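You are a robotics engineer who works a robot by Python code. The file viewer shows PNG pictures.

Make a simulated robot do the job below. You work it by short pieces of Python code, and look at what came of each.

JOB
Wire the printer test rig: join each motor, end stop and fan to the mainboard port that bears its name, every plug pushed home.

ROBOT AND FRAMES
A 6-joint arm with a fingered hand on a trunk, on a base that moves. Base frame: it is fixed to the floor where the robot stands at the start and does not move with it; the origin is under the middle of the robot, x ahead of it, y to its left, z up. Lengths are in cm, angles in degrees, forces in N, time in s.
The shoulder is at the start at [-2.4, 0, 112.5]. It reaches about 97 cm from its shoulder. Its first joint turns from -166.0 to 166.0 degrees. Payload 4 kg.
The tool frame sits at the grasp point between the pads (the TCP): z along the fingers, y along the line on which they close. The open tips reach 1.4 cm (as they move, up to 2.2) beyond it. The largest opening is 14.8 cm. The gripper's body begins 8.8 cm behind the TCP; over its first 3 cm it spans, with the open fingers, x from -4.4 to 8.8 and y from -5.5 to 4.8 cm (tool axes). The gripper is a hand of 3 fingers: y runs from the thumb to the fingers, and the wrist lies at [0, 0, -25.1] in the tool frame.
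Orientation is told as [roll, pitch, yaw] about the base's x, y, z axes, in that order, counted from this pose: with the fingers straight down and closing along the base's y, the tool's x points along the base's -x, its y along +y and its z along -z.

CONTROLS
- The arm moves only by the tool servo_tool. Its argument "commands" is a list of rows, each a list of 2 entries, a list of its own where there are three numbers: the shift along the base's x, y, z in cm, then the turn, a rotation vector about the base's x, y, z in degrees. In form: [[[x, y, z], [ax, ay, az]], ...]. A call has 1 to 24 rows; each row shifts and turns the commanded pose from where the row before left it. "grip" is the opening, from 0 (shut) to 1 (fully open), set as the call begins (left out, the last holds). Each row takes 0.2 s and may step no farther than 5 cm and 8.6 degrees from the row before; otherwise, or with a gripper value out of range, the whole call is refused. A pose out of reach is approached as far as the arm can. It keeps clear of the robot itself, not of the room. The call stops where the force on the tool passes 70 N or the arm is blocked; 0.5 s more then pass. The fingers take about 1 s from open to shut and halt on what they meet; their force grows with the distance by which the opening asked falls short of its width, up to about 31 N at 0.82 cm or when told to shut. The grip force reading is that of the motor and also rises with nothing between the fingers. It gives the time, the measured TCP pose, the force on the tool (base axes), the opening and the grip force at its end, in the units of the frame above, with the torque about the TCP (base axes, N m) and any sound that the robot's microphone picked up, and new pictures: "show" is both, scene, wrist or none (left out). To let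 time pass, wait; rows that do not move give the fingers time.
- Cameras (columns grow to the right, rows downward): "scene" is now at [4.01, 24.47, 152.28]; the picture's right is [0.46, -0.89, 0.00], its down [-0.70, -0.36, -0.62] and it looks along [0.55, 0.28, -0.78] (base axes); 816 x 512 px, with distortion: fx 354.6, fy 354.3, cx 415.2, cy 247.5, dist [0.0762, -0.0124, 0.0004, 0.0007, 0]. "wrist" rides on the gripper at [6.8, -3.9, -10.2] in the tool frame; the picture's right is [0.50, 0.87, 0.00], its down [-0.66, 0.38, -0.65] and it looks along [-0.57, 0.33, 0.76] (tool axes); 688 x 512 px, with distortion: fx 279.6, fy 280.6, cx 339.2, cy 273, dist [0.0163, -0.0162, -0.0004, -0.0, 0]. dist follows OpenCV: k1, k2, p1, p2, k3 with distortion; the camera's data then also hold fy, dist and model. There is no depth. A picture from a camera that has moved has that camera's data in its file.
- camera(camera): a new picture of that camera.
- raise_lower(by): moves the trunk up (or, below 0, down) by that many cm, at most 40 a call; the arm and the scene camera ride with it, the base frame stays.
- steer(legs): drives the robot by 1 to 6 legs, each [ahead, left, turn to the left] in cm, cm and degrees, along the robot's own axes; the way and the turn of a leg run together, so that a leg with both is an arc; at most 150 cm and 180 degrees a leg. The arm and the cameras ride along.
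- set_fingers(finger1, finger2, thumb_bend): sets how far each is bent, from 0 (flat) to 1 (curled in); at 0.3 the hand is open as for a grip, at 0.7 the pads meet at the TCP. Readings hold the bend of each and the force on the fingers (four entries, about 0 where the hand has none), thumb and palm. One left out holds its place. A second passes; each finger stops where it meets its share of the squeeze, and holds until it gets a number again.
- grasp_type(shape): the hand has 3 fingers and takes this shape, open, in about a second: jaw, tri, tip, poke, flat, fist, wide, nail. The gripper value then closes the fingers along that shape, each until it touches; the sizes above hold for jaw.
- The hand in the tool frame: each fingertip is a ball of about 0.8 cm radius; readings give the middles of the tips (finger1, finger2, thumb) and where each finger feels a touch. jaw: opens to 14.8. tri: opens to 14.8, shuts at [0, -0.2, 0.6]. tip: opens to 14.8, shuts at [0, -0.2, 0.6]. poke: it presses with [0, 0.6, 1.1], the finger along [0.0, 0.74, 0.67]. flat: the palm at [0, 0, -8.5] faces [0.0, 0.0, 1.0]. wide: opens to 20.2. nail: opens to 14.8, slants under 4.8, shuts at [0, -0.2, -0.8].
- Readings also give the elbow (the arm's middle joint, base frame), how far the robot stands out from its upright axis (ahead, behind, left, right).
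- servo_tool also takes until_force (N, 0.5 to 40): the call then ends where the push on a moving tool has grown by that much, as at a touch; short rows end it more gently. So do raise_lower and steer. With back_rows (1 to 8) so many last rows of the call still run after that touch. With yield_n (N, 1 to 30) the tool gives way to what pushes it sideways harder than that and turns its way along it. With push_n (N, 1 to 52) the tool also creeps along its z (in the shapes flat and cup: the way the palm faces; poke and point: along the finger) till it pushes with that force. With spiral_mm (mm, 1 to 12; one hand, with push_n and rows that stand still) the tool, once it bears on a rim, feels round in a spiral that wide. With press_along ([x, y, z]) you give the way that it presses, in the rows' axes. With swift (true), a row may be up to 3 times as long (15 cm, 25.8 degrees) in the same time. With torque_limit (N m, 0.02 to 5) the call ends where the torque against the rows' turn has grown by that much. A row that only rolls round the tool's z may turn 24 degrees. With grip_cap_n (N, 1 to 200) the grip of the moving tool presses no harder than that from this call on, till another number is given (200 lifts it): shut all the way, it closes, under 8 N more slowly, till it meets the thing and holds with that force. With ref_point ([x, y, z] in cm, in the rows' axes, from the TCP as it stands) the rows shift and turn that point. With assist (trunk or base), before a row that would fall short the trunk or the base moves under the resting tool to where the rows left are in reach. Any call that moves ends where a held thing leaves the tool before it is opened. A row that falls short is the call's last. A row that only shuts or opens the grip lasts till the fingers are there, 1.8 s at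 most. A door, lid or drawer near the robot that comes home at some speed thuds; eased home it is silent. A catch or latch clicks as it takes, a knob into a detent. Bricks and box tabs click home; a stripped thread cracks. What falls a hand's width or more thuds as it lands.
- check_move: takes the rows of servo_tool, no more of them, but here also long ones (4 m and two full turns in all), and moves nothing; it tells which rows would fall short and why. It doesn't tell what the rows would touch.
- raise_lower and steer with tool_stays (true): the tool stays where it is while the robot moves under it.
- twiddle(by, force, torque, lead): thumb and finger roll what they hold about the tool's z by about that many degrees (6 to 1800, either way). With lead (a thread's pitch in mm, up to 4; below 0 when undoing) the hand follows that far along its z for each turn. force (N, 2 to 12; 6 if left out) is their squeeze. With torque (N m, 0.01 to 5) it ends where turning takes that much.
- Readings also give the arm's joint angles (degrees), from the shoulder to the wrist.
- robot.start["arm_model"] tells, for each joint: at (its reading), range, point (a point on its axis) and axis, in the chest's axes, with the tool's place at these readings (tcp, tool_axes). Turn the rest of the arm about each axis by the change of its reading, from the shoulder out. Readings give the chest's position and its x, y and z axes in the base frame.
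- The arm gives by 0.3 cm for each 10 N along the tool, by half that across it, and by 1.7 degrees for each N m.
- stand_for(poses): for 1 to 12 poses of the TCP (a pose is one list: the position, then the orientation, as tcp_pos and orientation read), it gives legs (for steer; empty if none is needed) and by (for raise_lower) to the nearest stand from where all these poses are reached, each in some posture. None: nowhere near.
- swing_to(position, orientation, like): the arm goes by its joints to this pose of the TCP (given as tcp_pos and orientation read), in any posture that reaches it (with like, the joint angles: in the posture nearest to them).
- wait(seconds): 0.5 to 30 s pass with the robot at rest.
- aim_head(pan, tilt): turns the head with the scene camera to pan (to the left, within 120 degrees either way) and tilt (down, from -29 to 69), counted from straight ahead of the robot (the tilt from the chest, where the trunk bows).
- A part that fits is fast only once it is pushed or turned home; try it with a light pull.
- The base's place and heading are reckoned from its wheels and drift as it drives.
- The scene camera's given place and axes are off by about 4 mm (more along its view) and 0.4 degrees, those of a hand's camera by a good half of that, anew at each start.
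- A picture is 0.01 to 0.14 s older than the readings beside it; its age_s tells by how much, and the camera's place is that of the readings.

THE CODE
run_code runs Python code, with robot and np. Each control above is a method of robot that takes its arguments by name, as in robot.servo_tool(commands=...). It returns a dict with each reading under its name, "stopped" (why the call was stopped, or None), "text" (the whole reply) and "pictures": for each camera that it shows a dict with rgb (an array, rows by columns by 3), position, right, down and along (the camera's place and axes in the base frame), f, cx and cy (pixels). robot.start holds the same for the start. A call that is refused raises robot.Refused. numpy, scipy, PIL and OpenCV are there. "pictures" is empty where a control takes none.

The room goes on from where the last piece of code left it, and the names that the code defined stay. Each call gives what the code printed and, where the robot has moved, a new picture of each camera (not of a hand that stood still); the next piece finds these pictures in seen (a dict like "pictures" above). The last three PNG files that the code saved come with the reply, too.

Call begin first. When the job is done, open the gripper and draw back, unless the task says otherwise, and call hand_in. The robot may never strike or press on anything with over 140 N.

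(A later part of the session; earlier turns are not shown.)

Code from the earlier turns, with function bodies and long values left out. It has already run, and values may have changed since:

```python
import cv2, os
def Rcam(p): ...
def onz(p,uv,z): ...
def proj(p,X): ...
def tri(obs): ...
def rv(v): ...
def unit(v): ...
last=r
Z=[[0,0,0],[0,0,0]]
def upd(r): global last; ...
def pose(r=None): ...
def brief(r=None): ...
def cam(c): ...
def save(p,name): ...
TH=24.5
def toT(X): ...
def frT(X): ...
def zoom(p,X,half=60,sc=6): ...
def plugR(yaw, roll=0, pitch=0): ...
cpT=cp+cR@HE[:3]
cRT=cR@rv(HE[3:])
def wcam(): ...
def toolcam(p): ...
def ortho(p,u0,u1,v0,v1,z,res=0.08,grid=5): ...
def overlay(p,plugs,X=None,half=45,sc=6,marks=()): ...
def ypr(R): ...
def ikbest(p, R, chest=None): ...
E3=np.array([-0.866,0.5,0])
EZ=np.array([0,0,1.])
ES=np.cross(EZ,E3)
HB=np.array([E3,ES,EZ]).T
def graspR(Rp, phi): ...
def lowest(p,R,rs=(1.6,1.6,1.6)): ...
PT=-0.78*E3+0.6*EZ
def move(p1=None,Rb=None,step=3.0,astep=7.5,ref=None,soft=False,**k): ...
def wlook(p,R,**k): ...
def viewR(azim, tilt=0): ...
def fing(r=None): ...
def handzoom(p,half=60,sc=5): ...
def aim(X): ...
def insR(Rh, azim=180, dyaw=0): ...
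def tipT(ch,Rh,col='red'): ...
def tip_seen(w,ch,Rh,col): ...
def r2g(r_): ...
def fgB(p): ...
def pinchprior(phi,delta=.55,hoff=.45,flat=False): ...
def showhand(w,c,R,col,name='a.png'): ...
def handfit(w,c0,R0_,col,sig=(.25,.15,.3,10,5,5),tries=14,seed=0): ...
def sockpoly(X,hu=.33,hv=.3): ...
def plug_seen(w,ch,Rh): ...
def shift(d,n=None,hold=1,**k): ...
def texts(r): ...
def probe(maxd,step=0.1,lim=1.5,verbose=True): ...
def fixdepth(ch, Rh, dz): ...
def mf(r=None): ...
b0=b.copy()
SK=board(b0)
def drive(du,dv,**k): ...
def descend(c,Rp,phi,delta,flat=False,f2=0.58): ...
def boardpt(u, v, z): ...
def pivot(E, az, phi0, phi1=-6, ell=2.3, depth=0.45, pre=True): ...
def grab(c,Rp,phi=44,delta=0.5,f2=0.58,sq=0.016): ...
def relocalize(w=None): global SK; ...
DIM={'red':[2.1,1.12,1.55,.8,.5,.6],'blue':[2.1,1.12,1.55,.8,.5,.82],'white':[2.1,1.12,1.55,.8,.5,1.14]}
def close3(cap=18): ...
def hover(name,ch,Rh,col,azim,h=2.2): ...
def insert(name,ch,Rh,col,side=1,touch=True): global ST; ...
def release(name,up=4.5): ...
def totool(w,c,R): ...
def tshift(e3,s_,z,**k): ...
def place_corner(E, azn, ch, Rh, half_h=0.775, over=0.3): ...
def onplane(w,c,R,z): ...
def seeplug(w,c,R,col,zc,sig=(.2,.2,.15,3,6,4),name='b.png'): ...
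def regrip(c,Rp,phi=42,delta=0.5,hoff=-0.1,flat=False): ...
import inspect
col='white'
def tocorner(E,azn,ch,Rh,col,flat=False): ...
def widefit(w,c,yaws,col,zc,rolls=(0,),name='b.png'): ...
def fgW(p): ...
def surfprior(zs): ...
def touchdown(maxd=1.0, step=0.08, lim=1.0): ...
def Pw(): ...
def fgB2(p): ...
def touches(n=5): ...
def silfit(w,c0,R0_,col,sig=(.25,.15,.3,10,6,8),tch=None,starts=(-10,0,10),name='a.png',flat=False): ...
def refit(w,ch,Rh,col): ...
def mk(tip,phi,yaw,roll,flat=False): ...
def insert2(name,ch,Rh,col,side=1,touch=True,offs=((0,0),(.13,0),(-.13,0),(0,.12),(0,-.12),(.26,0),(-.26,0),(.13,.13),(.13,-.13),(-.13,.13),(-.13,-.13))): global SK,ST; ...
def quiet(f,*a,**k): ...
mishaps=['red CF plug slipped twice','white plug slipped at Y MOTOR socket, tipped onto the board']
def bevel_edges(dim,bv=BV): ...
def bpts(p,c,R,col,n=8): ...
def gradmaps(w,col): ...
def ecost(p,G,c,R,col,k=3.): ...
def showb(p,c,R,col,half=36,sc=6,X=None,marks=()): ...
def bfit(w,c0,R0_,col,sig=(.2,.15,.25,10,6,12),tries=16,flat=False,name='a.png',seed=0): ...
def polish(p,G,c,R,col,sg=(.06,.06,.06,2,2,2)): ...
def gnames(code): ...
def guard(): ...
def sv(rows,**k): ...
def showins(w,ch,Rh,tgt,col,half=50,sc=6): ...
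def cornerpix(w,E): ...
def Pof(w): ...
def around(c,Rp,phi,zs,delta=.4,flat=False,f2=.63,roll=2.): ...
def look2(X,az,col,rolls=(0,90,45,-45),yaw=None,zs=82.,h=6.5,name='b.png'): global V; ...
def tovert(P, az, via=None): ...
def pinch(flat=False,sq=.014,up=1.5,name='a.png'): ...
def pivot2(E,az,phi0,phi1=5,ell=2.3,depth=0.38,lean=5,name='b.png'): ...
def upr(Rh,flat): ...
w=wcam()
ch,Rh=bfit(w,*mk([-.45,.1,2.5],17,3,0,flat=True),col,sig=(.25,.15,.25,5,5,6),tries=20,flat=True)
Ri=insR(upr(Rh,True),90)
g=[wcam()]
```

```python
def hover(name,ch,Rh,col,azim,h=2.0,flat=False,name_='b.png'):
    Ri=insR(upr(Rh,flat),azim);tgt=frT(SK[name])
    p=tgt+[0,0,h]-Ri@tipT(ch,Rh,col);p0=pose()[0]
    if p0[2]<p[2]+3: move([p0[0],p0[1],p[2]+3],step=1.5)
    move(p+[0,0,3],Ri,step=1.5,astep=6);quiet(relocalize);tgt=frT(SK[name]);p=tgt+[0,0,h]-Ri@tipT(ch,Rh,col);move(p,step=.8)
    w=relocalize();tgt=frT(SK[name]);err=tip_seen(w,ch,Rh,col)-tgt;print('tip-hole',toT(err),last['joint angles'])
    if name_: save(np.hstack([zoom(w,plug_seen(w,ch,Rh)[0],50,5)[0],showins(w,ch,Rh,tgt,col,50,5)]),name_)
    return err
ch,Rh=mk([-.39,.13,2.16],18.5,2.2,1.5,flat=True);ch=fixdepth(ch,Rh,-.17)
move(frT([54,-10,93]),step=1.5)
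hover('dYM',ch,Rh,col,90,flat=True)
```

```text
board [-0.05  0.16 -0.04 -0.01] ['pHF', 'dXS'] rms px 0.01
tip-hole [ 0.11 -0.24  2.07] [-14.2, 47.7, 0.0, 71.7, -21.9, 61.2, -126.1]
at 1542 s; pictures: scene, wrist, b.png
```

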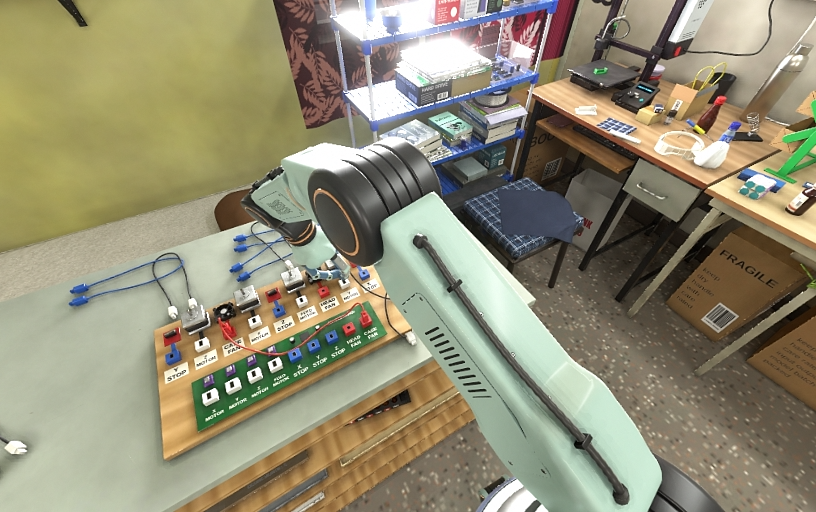

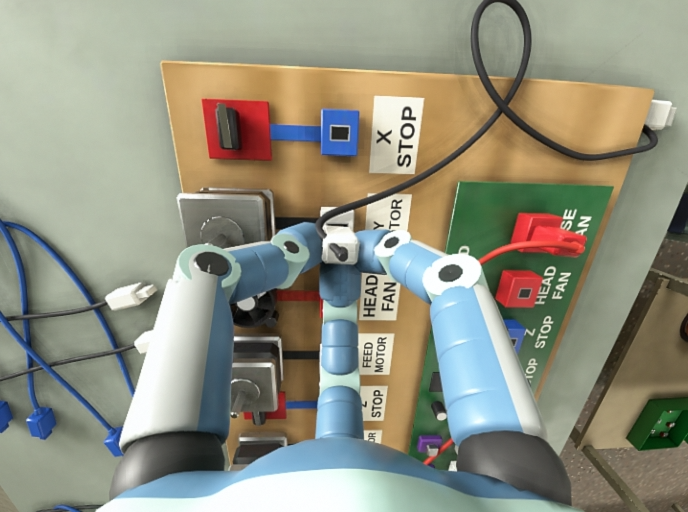

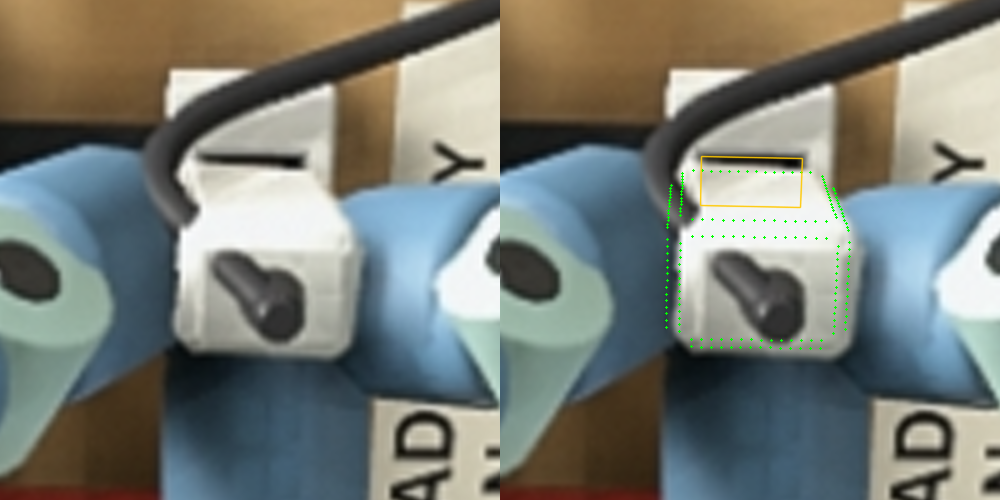

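```python
ch,Rh=bfit(wcam(),ch,Rh,col,sig=(.1,.1,.1,2,2,2),tries=10,flat=True,name='c.png')
hover('dYM',ch,Rh,col,90,h=1.0,flat=True,name_=None)
ok=insert2('dYM',ch,Rh,col,side=-1,offs=((0,0),(0,.14),(0,-.14),(.13,0),(-.13,0),(0,.28),(0,-.28)))
```

```text
bfit {'c': [-0.83, 0.03, 0.52], 'phi': 16.9, 'yaw': 3.6, 'roll': 0.1} tip [-0.29  0.15  2.29] [(-27, 17, 4, 0), (-26, 18, 2, 4), (-25, 16, 3, 2), (-25, 16, 3, 2)]
board [-0.02 -0.02 -0.07  0.01] ['pHF', 'dXS'] rms px 0.02
tip-hole [-0.1  -0.02  1.03] [-13.7, 49.3, 0.0, 70.1, -19.9, 62.0, -126.3]
touch after 0.6000000000000001 [-0.27  0.89  3.93] depth fix -0.03
peck [-0.01 -0.02  0.31] -> [-0.05  0.08 -0.04] [-0.37  0.59  3.36]
peck [0.01 0.2  0.18] -> [-0.09  0.2  -0.08] [0.6  0.25 3.01]
peck [-0.01 -0.15  0.4 ] -> [ 0.02 -0.15  0.06] [-0.25  0.55  2.79]
peck [0.22 0.04 0.34] -> [ 0.14 -0.01  0.11] [-0.02  0.89  2.29]
peck [-0.23 -0.02  0.2 ] -> [-0.17  0.09  0.06] [0.82 0.22 2.25]
peck [0.01 0.25 0.31] -> [-0.    0.27 -0.08] [0.17 0.46 3.12]
peck [-0.07 -0.25  0.22] -> [-0.04 -0.26  0.04] [-0.31  0.03  2.3 ]
end tip-hole [ 0.05 -0.34  0.36] snap False
tips(e3,s,z) [[-0.35, -1.15, 0.67], [1.06, 0.08, 0.47], [-0.87, 1.43, 0.75]] touch [[-0.48, -0.62, 0.56], None, [-0.76, 0.92, 0.75]] ff [3.2, 0.1, 0.1, 0.0, 3.0, 0.0] gf 0.6 F [-0.5, 0.7, 0.4]
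at 1586 s; pictures: scene, wrist, c.png, a.png
```

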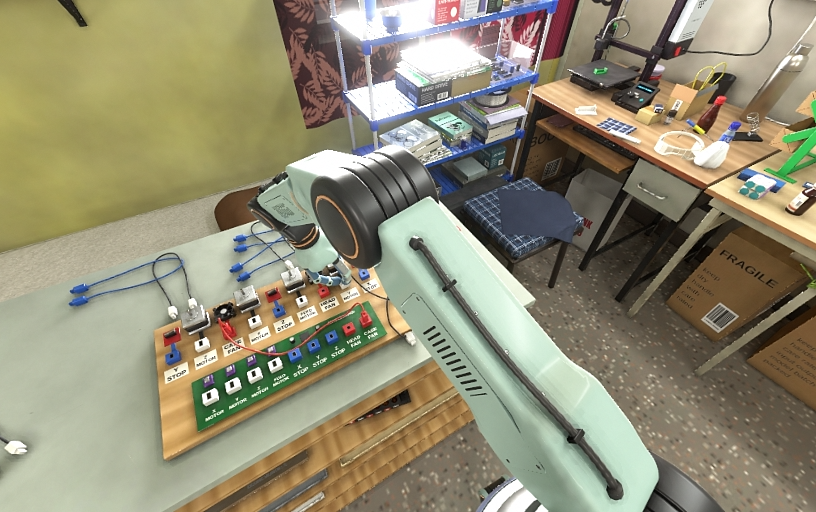

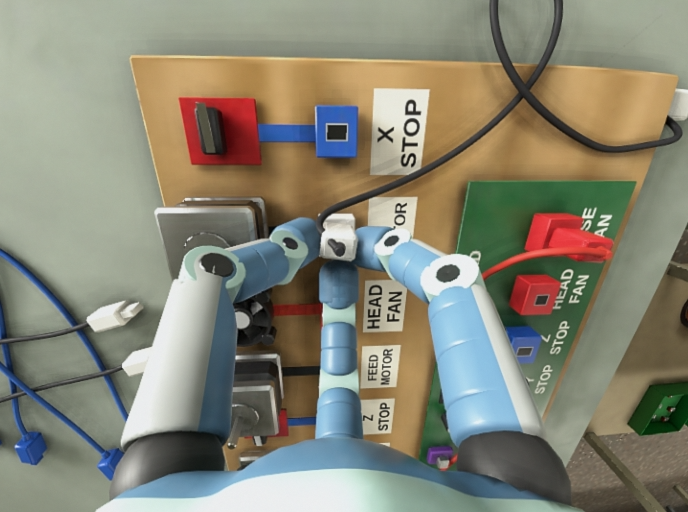

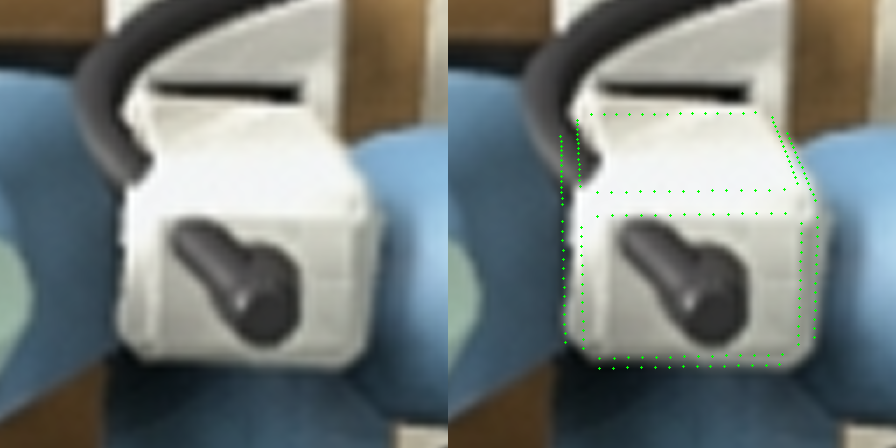

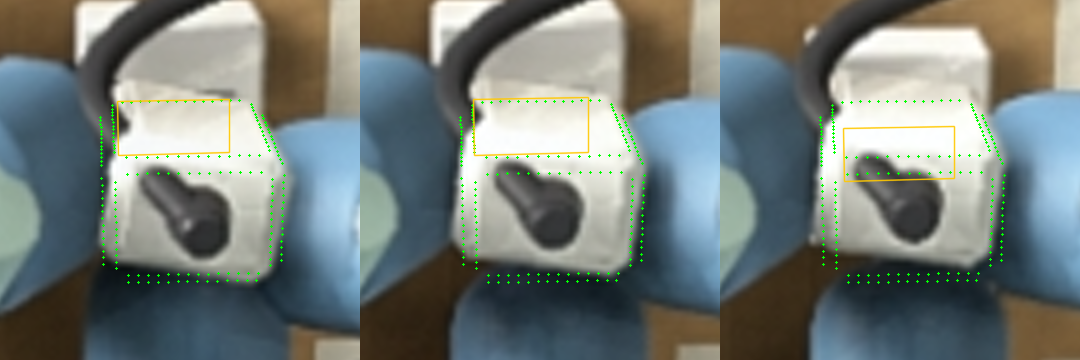

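```python
shift([0,0,5],n=6);move(frT([57,-11,92]),step=1);p,R=pose();move(frT([56,-12,82.5])-R@tipT(ch,Rh,col),step=.8);fing();g=[wcam()]
sv([Z]*5,grip=0.0,grip_cap_n=200);fing();g.append(wcam())
for i in range(3): upd(robot.wait(seconds=4));fing();g.append(wcam())
save(np.hstack([handzoom(q,36,4) for q in g]),'b.png')
```

```text
tips(e3,s,z) [[-0.35, -1.15, 0.67], [1.06, 0.08, 0.47], [-0.87, 1.43, 0.75]] touch [[-0.44, -0.56, 0.52], None, [-0.71, 0.86, 0.67]] ff [3.1, 0.1, 0.0, 0.0, 3.1, 0.1] gf 0.3 F [-0.1, -0.2, -0.2]
tips(e3,s,z) [[0.05, -0.62, 0.68], [-1.2, -0.05, -0.29], [-0.51, 0.87, 0.74]] touch [] ff [0.0, 0.0, 0.0, 0.0, 0.0, 0.1] gf 17.1 F [0.1, 0.0, 0.2]
tips(e3,s,z) [[0.81, -0.21, 0.18], [-1.67, -0.23, -0.72], [-0.18, 0.29, 0.5]] touch [] ff [0.1, 0.1, 0.0, 0.1, 0.0, 0.0] gf 31.2 F [0.2, -0.1, -0.3]
tips(e3,s,z) [[0.48, -0.47, 0.53], [-1.42, -0.18, -0.6], [-0.21, 0.38, 0.64]] touch [] ff [0.1, 0.0, 0.0, 0.1, 0.1, 0.0] gf 31.2 F [-0.7, 0.4, 0.0]
tips(e3,s,z) [[0.48, -0.47, 0.53], [-1.42, -0.18, -0.6], [-0.21, 0.38, 0.64]] touch [] ff [0.0, 0.0, 0.0, 0.1, 0.0, 0.0] gf 30.5 F [-0.4, -0.3, 0.4]
at 1607 s; pictures: scene, wrist, b.png
```

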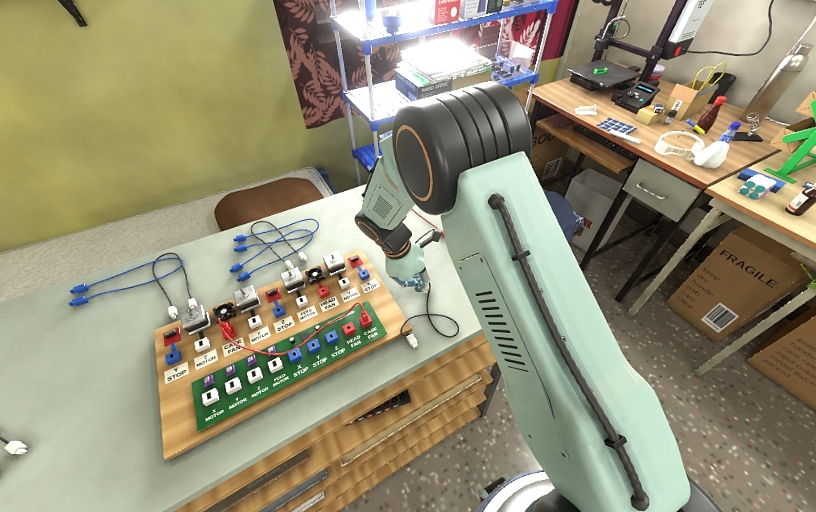

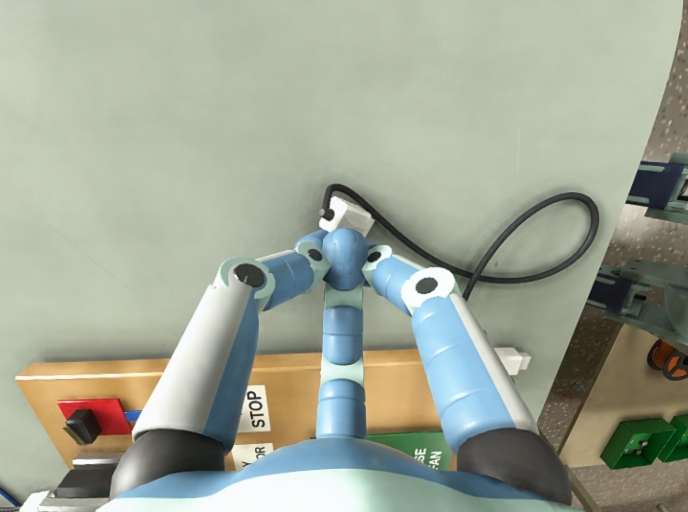

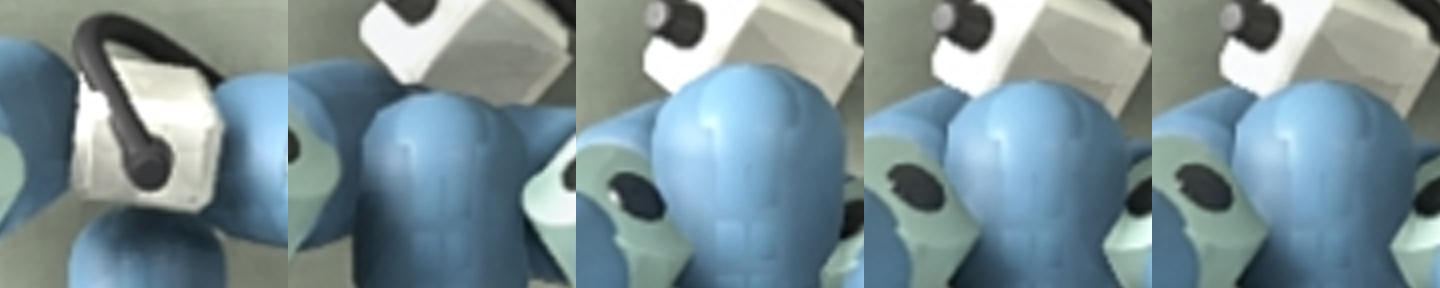

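```python
mishaps.append('white plug pushed out of grip 1 cm over table')
shift([0,0,4],n=4);sv([Z]*5,grip=r2g(5),grip_cap_n=200)
M=[]
move(frT([62,0,97]),viewR(200))
for az in (180,90,-10):
    M.append(wlook(frT([70,4,97]),viewR(az)));quiet(relocalize,M[-1])
print(SK['dYM'],b0[:4])
save(np.hstack([zoom(q,frT([71.6,4.1,88.5]),55,4)[0] for q in M]),'a.png')
```

```text
[65.15  4.16 85.11] [52.73 19.83 85.69 -0.31]
at 1622 s; pictures: scene, wrist, a.png
```

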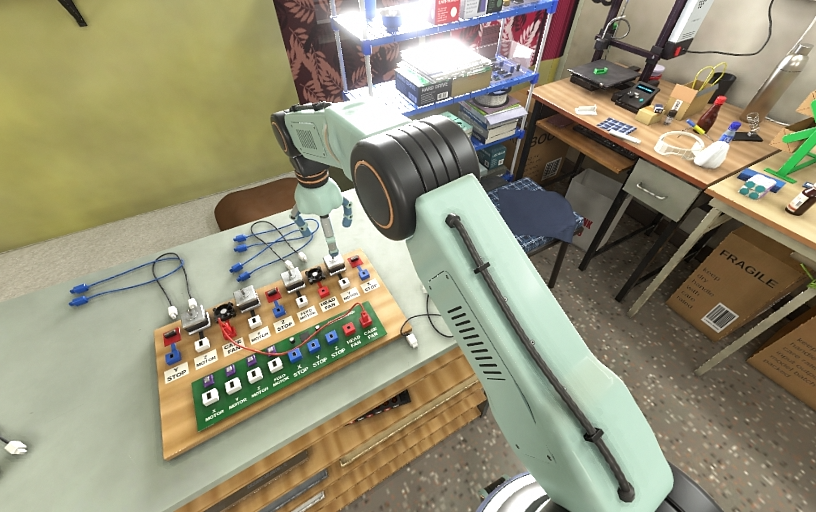

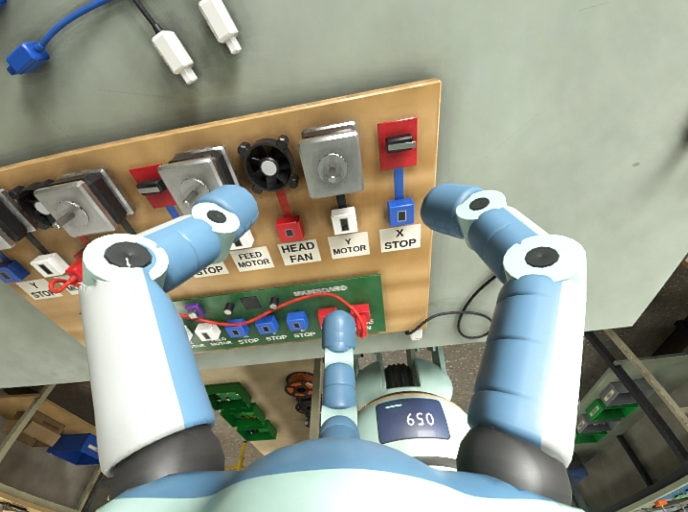

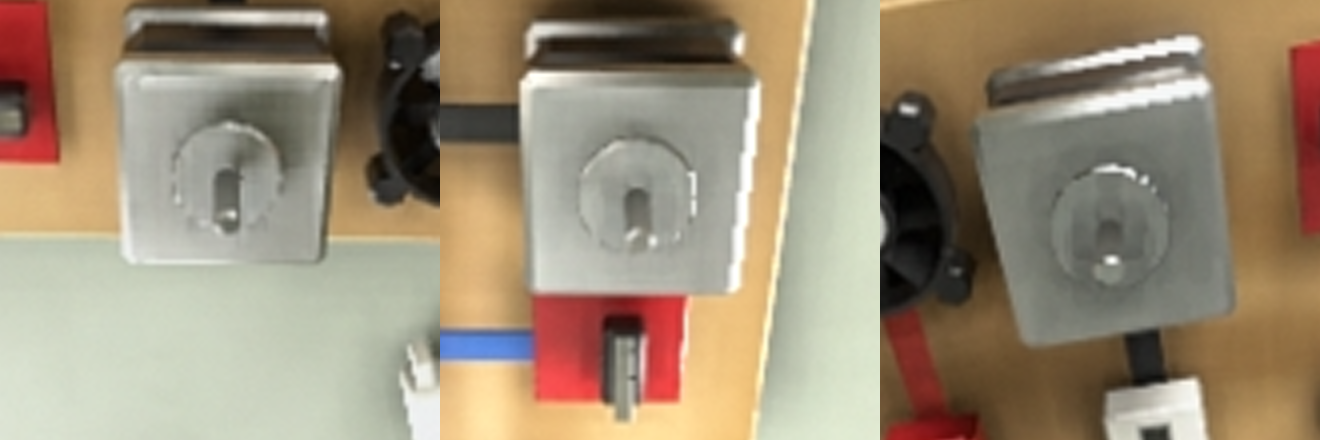

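```python
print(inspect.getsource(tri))
def zpix(q,X,half,sc,xy):
    c_=proj(q,X)[0];return np.array([int(c_[0]-half),int(c_[1]-half)])-.5+(np.array(xy,float)+.5)/sc
def ray(q,uv): X=onz(q,uv,80.);return q['position'],unit(X-q['position'])
def meet(rays):
    A=sum(np.eye(3)-np.outer(d,d) for o,d in rays);b=sum((np.eye(3)-np.outer(d,d))@o for o,d in rays);X=np.linalg.solve(A,b);return X,[round(float(np.linalg.norm(np.cross(X-o,d))),2) for o,d in rays]
X0=frT([71.6,4.1,88.5])
for nm,pts in (('shaft top',[(227,222),(199,240),(228,269)]),('shaft base',[(228,180),(197,198),(230,228)]),('boss',[(227,178),(197,196),(230,227)]),('corner FL',[(341,75),(82,80),(148,346)])):
    X,e=meet([ray(q,zpix(q,X0,55,4,p)) for q,p in zip(M,pts)]);print(nm,toT(X),e)
```

```text
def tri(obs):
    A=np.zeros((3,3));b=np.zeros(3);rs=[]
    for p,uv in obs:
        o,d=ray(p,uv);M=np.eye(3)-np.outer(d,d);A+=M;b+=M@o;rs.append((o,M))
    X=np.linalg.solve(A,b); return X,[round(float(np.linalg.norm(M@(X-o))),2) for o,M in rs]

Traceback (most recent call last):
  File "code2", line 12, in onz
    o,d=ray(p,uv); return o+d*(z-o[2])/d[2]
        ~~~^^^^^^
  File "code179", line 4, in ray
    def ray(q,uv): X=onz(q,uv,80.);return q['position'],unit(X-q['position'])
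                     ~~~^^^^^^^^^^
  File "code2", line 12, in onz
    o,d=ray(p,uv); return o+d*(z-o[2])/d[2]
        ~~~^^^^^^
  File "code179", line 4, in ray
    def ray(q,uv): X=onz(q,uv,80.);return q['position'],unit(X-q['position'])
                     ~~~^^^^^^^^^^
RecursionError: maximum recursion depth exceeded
at 1622 s; pictures: none, as the robot has not moved
```

```python
def ray(p,uv):
    K=np.array([[p['f'],0,p['cx']],[0,p.get('fy',p['f']),p['cy']],[0,0,1.]])
    x=cv2.undistortPointsIter(np.array([[uv]],float),K,np.array(p['dist'],float),None,None,(3,30,1e-9))[0,0]
    return np.array(p['position'],float),unit(x[0]*np.array(p['right'])+x[1]*np.array(p['down'])+np.array(p['along']))
print(proj(M[0],onz(M[0],(100,400),82.)),proj(seen['scene'],onz(seen['scene'],(100,400),82.)))
for nm,pts in (('shaft top',[(227,222),(199,240),(228,269)]),('shaft base',[(228,180),(197,198),(230,228)]),('boss',[(227,178),(197,196),(230,227)]),('corner FL',[(341,75),(82,80),(148,346)])):
    X,e=tri([(q,zpix(q,X0,55,4,p)) for q,p in zip(M,pts)]);print(nm,toT(X),e)
```

```text
[[100. 400.]] [[ 99.99 400.03]]
shaft top [71.17  4.12 89.26] [0.01, 0.02, 0.02]
shaft base [71.2   4.13 87.54] [0.03, 0.02, 0.04]
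boss [71.19  4.13 87.46] [0.01, 0.03, 0.04]
corner FL [69.18  6.14 87.36] [0.06, 0.03, 0.07]
at 1622 s; pictures: none, as the robot has not moved
```

```python
move(frT([58,-10,96]),viewR(0));w=wlook(frT([50,-10,96]),viewR(0));save(ortho(w,38,62,-24,6,82.6,0.04,4),'a.png')
cB,RB=look2(frT([56,-13.5,82.9]),(0,90),col,yaw=150,name='b.png')
```

```text
plug [ 55.46 -12.9   83.05] ypr [151.12  36.7  -89.7 ] [(90, 0.169), (90, 0.169), (-46, 0.269), (-46, 0.269)]
at 1629 s; pictures: scene, wrist, a.png, b.png
```

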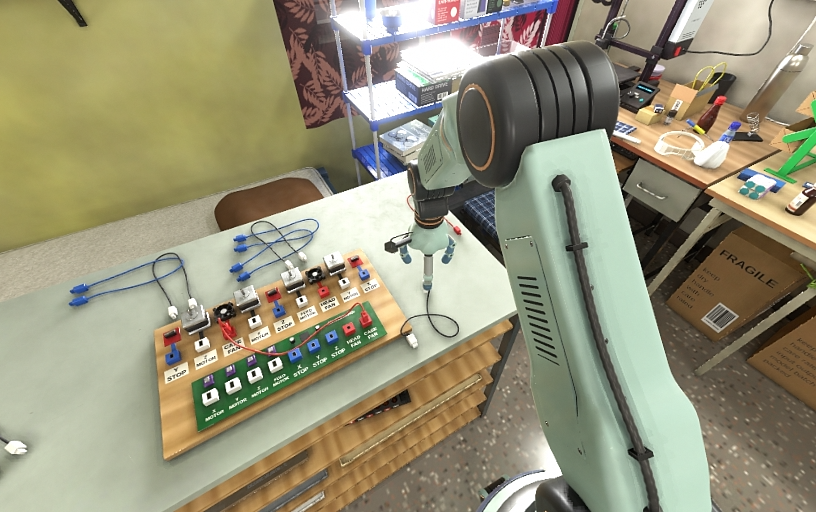

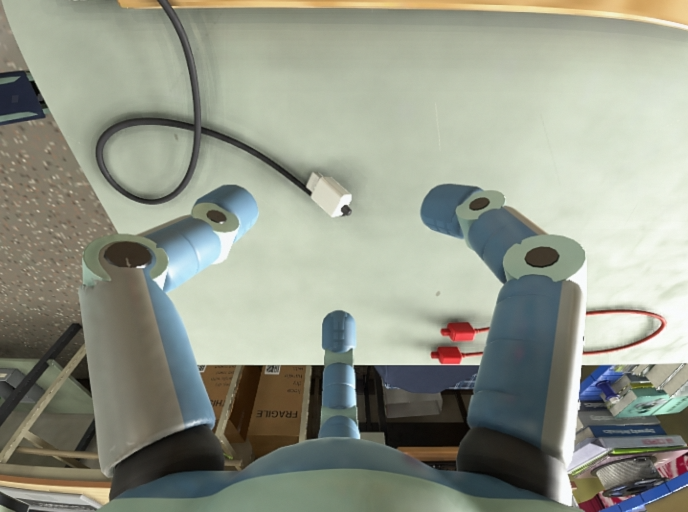

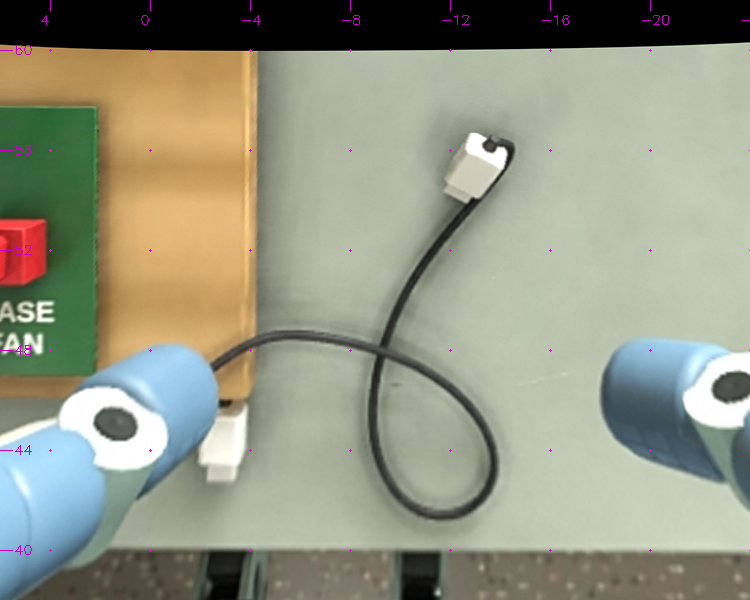

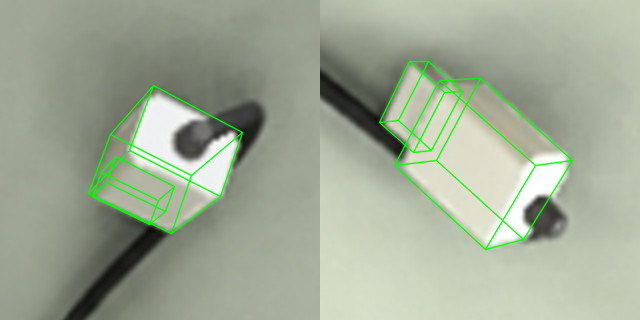

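```python
yaw,pit,_=ypr(RB);Rq=plugR(TH+yaw);R=graspR(Rq,43);n=RB[:,0];cc=cB.copy();cc[2]=83.22
Gp=cc-n*.55+R@E3*.12;p=Gp-R@(.6*EZ);print(toT(Gp),ikbest(p,R),lowest(p,R,(2.05,2.05,2.05)))
sv([Z]*5,grip=r2g(2.1),grip_cap_n=200)
move(p-R[:,2]*3+[0,0,2],R);move(p-R[:,2]*2.2,R,step=.7);w=wcam();g=[w]
print(toT(w['position']+Rcam(w)@cRT.T@(-cpT)-(p-R[:,2]*2.2)))
save(overlay(w,[(cc,RB,DIM[col])],X=cc,half=45,sc=6),'a.png')
```

```text
[ 55.78 -13.07  83.64] (array([ 16.,  76.,   0.,  33.,  11., 110., 131.]), True) {'f1': np.float64(81.94), 'f2': np.float64(84.19), 'th': np.float64(81.94), 'body': np.float64(87.43), 'cam': np.float64(84.2)}
Traceback (most recent call last):
  File "code182", line 4, in <module>
    move(p-R[:,2]*3+[0,0,2],R);move(p-R[:,2]*2.2,R,step=.7);w=wcam();g=[w]
    ~~~~^^^^^^^^^^^^^^^^^^^^^^
  File "code22", line 39, in move
    raise Halt('infeasible %s'%why)
Halt: infeasible [('joint', 5, array([ 16.,  75.,   0.,  27.,  11., 115., 125.])), ('joint', 6, array([  16.,   61.,    0.,   51.,    9.,   96., -172.]))]
at 1631 s; pictures: scene, wrist
```

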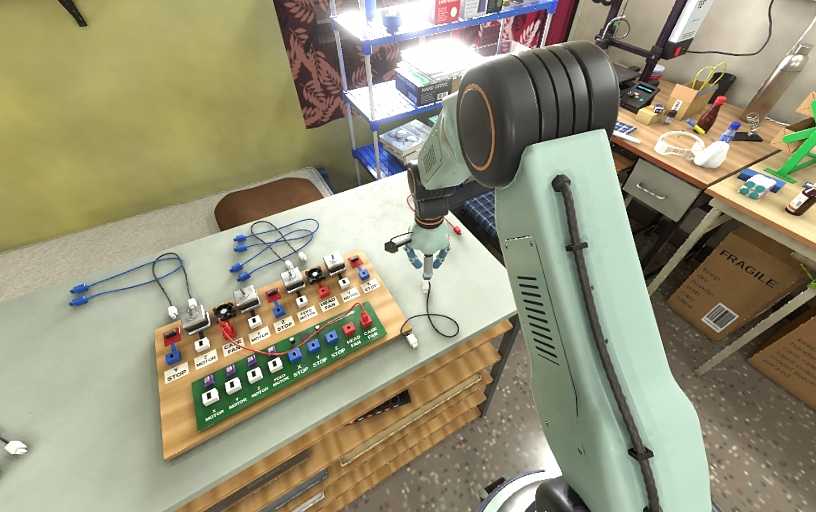

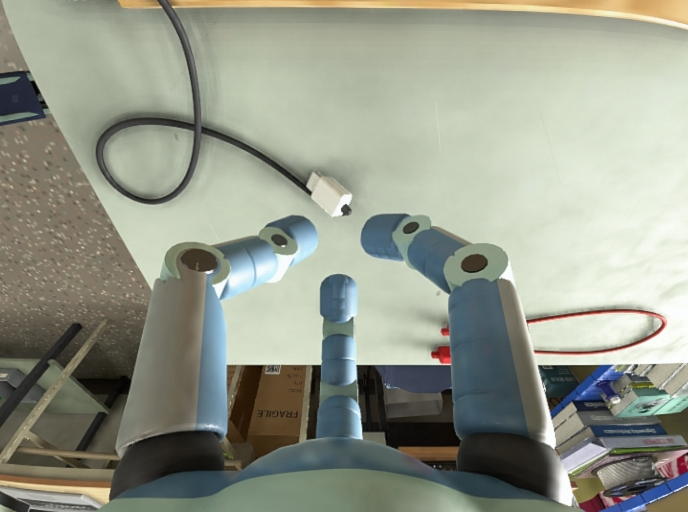

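```python
R=graspR(Rq,52);Gp=cc-n*.55+R@E3*.05;p=Gp-R@(.6*EZ);print(toT(Gp),ikbest(p,R),lowest(p,R,(2.05,2.05,2.05)))
move(p-R[:,2]*3+[0,0,1],R);move(p-n*2.0,R,step=.7);w=wcam();g=[w]
def TCP(w): return w['position']+Rcam(w)@cRT.T@(-cpT)
print(toT(TCP(w)-(p-n*2.0)))
save(overlay(w,[(cc,RB,DIM[col])],X=cc,half=45,sc=6),'a.png')
```

```text
[ 55.81 -13.09  83.58] (array([ 16.,  65.,   0.,  52.,  10.,  93., 129.]), True) {'f1': np.float64(82.0), 'f2': np.float64(83.89), 'th': np.float64(82.0), 'body': np.float64(88.71), 'cam': np.float64(86.35)}
[-0.22  0.08  0.03]
at 1636 s; pictures: scene, wrist, a.png
```

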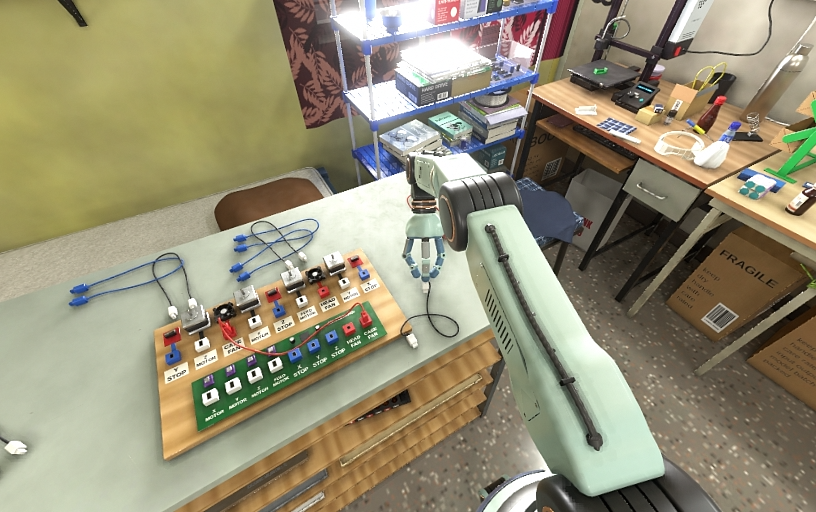

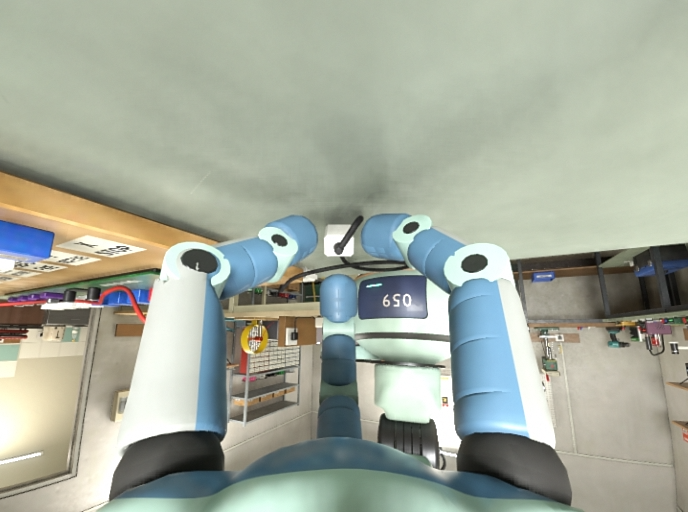

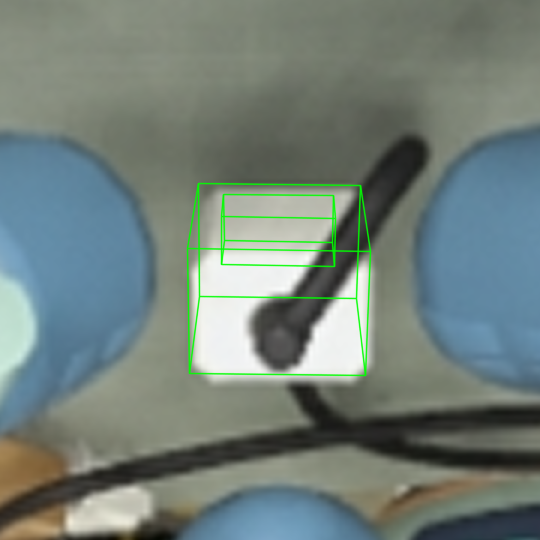

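```python
d=p-TCP(w)-R@ES*.08
r=shift(d,n=8,hold=2,until_force=1.5);print(r['stopped']);fing();w=wcam();print(toT(TCP(w)-p))
save(overlay(w,[(cc,RB,DIM[col])],X=cc,half=45,sc=6),'a.png')
```

```text
None
tips(e3,s,z) [[-1.01, -1.77, 0.61], [2.06, 0.08, 0.62], [-1.01, 1.82, 0.58]] touch [] ff [0.1, 0.0, 0.0, 0.0, 0.0, 0.0] gf 0.1 F [0.6, 0.3, -0.4]
[ 0.19 -0.25  0.11]
at 1638 s; pictures: scene, wrist, a.png
```

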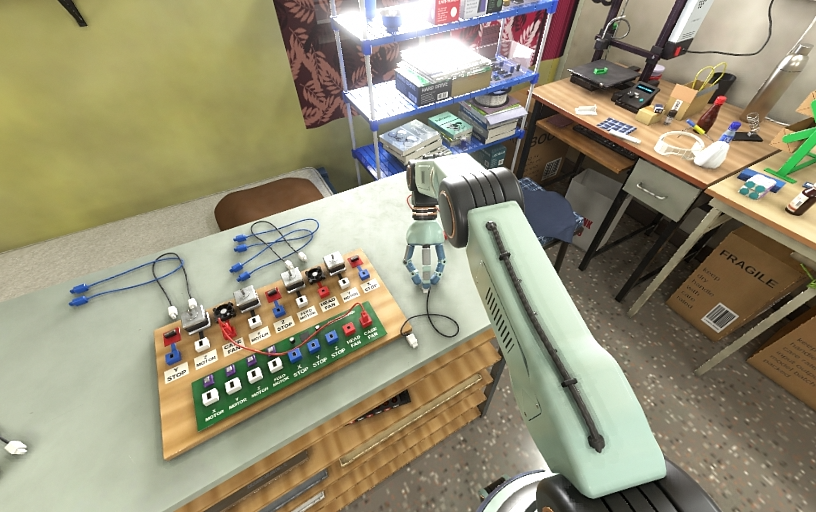

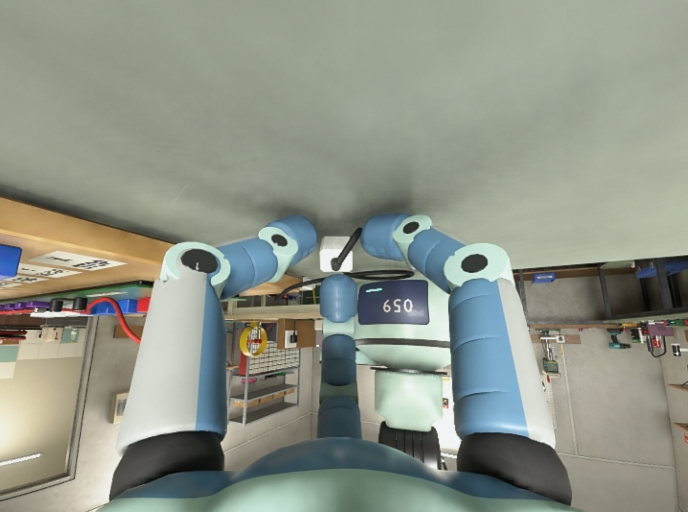

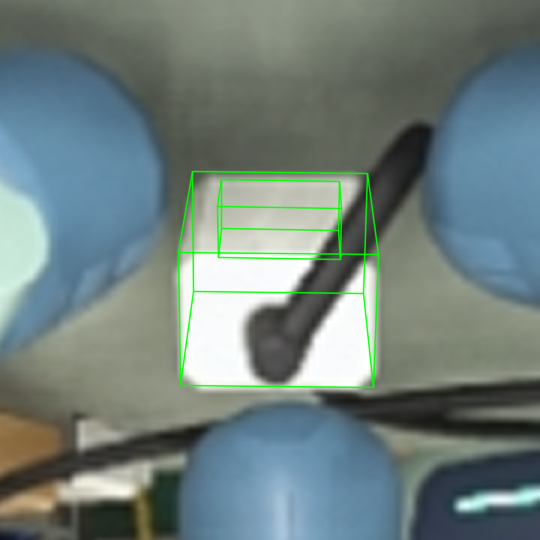

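```python
shift(n*.2+R@ES*.06,n=2,hold=1);g=[wcam()]
sv([Z]*6,grip=0.0,grip_cap_n=14);fing();g.append(wcam())
shift([0,0,2],n=5,hold=2);fing();g.append(wcam());upd(robot.wait(seconds=8));fing();g.append(wcam())
save(np.hstack([zoom(toolcam(q),.4*EZ,38,4)[0] for q in g]),'a.png')
```

```text
tips(e3,s,z) [[-0.63, -0.7, 0.36], [1.69, -0.1, 0.51], [-0.52, 0.86, 0.39]] touch [[-0.29, -0.39, 0.4], [1.12, 0.09, 0.54], [0.04, 0.69, 0.41]] ff [8.1, 13.4, 0.0, 0.0, 6.5, 0.0] gf 14.1 F [-0.2, 0.0, 2.0]
tips(e3,s,z) [[-0.63, -0.7, 0.36], [1.6, -0.08, 0.5], [-0.52, 0.86, 0.39]] touch [[-0.19, -0.35, 0.43], [1.17, 0.05, 0.69], [0.04, 0.71, 0.38]] ff [7.2, 10.1, 0.0, 0.0, 5.6, 0.0] gf 9.8 F [0.2, 0.0, 0.1]
tips(e3,s,z) [[-0.63, -0.7, 0.36], [1.6, -0.08, 0.5], [-0.52, 0.86, 0.39]] touch [[-0.23, -0.43, 0.46], [1.07, 0.01, 0.64], [-0.07, 0.68, 0.37]] ff [7.4, 10.1, 0.0, 0.0, 5.6, 0.0] gf 9.2 F [-0.3, 0.0, -0.8]
at 1651 s; pictures: scene, wrist, a.png
```

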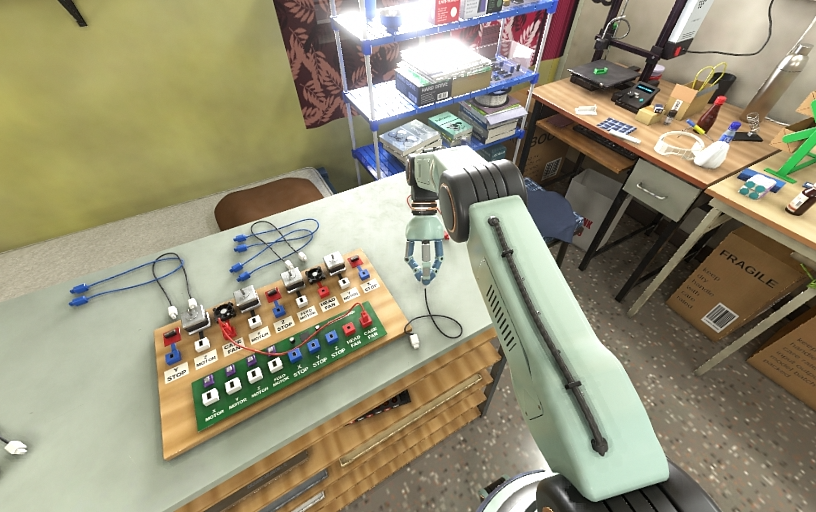

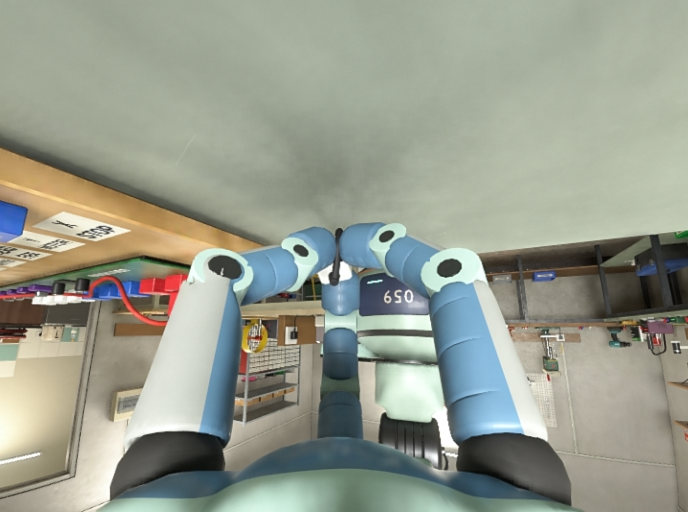

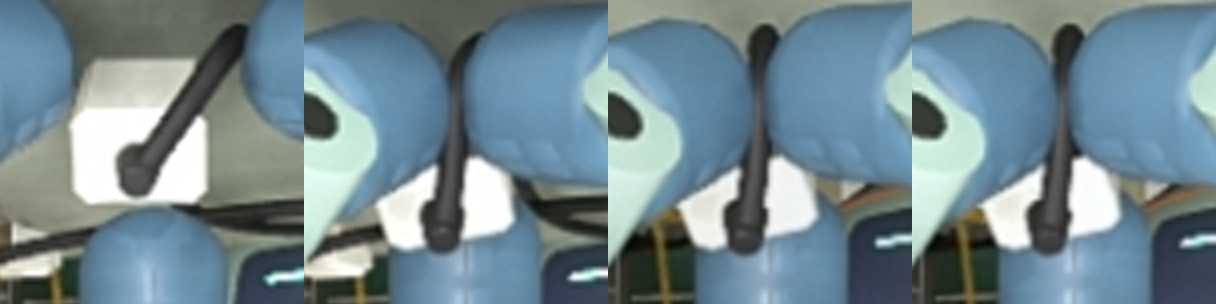

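```python
w=wcam(); s=cam('scene'); brief(); fing()
save(w['rgb'],'a.png'); save(handzoom(w,60,7),'b.png'); save(np.hstack([s['rgb']]),'c.png')
print(robot.start['text'][:3000])
```

```text
t 1650.5 p [56.51, 11.23, 85.83] o [21.3, -32.3, 139.8] F [-0.3, 0.0, -0.8] w 1.21 ff [7.4, 10.1, 0.0, 0.0, 5.6, 0.0] J [15.5, 63.1, 0.0, 52.7, 9.6, 94.3, 129.3]  
tips(e3,s,z) [[-0.63, -0.7, 0.36], [1.6, -0.08, 0.5], [-0.52, 0.86, 0.39]] touch [[-0.23, -0.43, 0.46], [1.07, 0.01, 0.64], [-0.07, 0.68, 0.37]] ff [7.4, 10.1, 0.0, 0.0, 5.6, 0.0] gf 9.2 F [-0.3, 0.0, -0.8]
clock: 0.0
tcp_pos: [27.77, 20.51, 114.45]
orientation: [-0.1, 0.0, 0.0]
contact_force: [-0.1, 0.0, -0.6]
wrist_torque: [0.0, -0.03, 0.0]
gripper_width: 14.81
finger_force: 0.1
shape: jaw
bend: [0.3, 0.3, 0.3]
finger forces: [0.1, 0.0, 0.1, 0.0, 0.0, 0.0]
fingertips: [[7.12, 4.11, 0.61], [-7.12, 4.09, 0.59], [-0.02, -8.22, 0.56]]
joint angles: [-37.8, -6.7, 0.0, 114.6, -5.1, 66.2, -50.4]
elbow: [1.74, -0.37, 149.89]
trunk travel left (down, up): [-27.5, 4.2]
robot x, y, heading: [-0.14, 0.06, -0.3]
stands out: [36.1, 27.8, 37.8, 26.0]
chest position: [-5.41, -0.03, 112.89]
chest axes: [[0.9912, 0.0, -0.1322], [0.0, 1.0, 0.0], [0.1322, 0.0, 0.9912]]
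head pan, tilt: [27.1, 51.7]
at 1651 s; pictures: a.png, b.png, c.png
```

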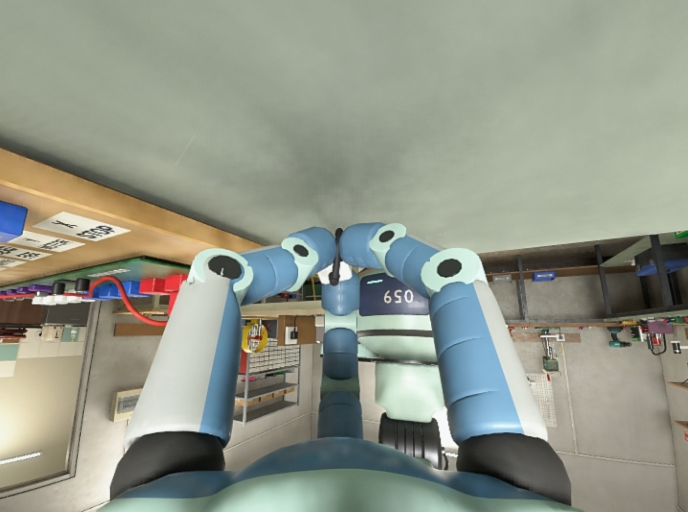

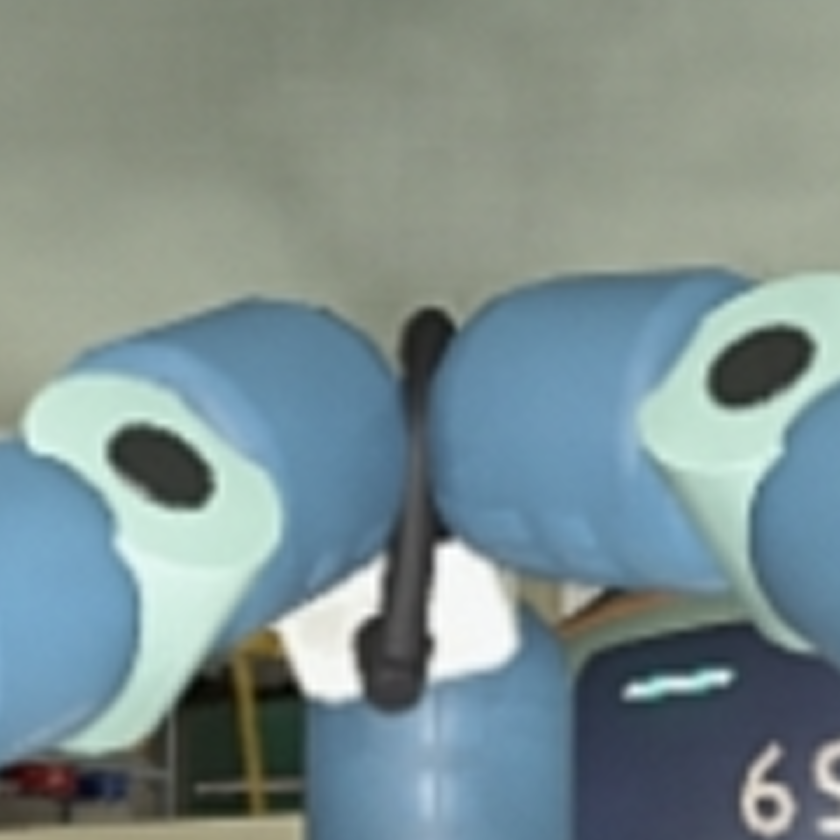

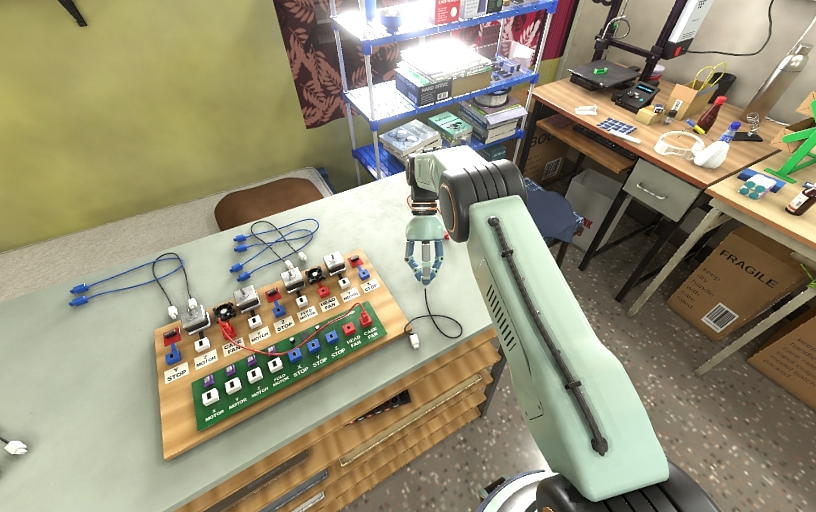

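```python
print(touches(10)@HB, (np.array(last['fingertips'])@HB).round(2))
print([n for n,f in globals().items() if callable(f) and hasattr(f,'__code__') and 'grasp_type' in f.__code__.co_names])
P=frT([56,-13,92])
shift([0,0,3],n=4)
move(P-viewR(345)@PT,viewR(345),ref=PT,step=1.2,astep=5)
move(P-viewR(40)@PT,viewR(40),ref=PT,step=1.2,astep=7)
move(P-viewR(90)@PT,viewR(90),ref=PT,step=1.2,astep=7)
w=wcam();brief();fing()
s=aim(frT([56,-8,88]))
save(handzoom(w,60,7),'b.png');save(zoom(s,frT([54,-8,87]),80,5)[0],'c.png')
```

```text
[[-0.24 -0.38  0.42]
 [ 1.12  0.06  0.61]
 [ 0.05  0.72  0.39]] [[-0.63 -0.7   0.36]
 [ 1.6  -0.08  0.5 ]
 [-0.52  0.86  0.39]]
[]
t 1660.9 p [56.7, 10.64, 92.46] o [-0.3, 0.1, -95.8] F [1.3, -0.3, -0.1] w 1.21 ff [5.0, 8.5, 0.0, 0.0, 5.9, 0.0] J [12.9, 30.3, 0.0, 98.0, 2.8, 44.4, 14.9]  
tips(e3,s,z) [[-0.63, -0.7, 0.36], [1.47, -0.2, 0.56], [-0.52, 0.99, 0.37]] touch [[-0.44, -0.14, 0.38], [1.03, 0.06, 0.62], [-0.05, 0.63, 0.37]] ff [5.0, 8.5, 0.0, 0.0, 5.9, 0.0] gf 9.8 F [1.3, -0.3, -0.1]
at 1662 s; pictures: scene, wrist, b.png, c.png
```

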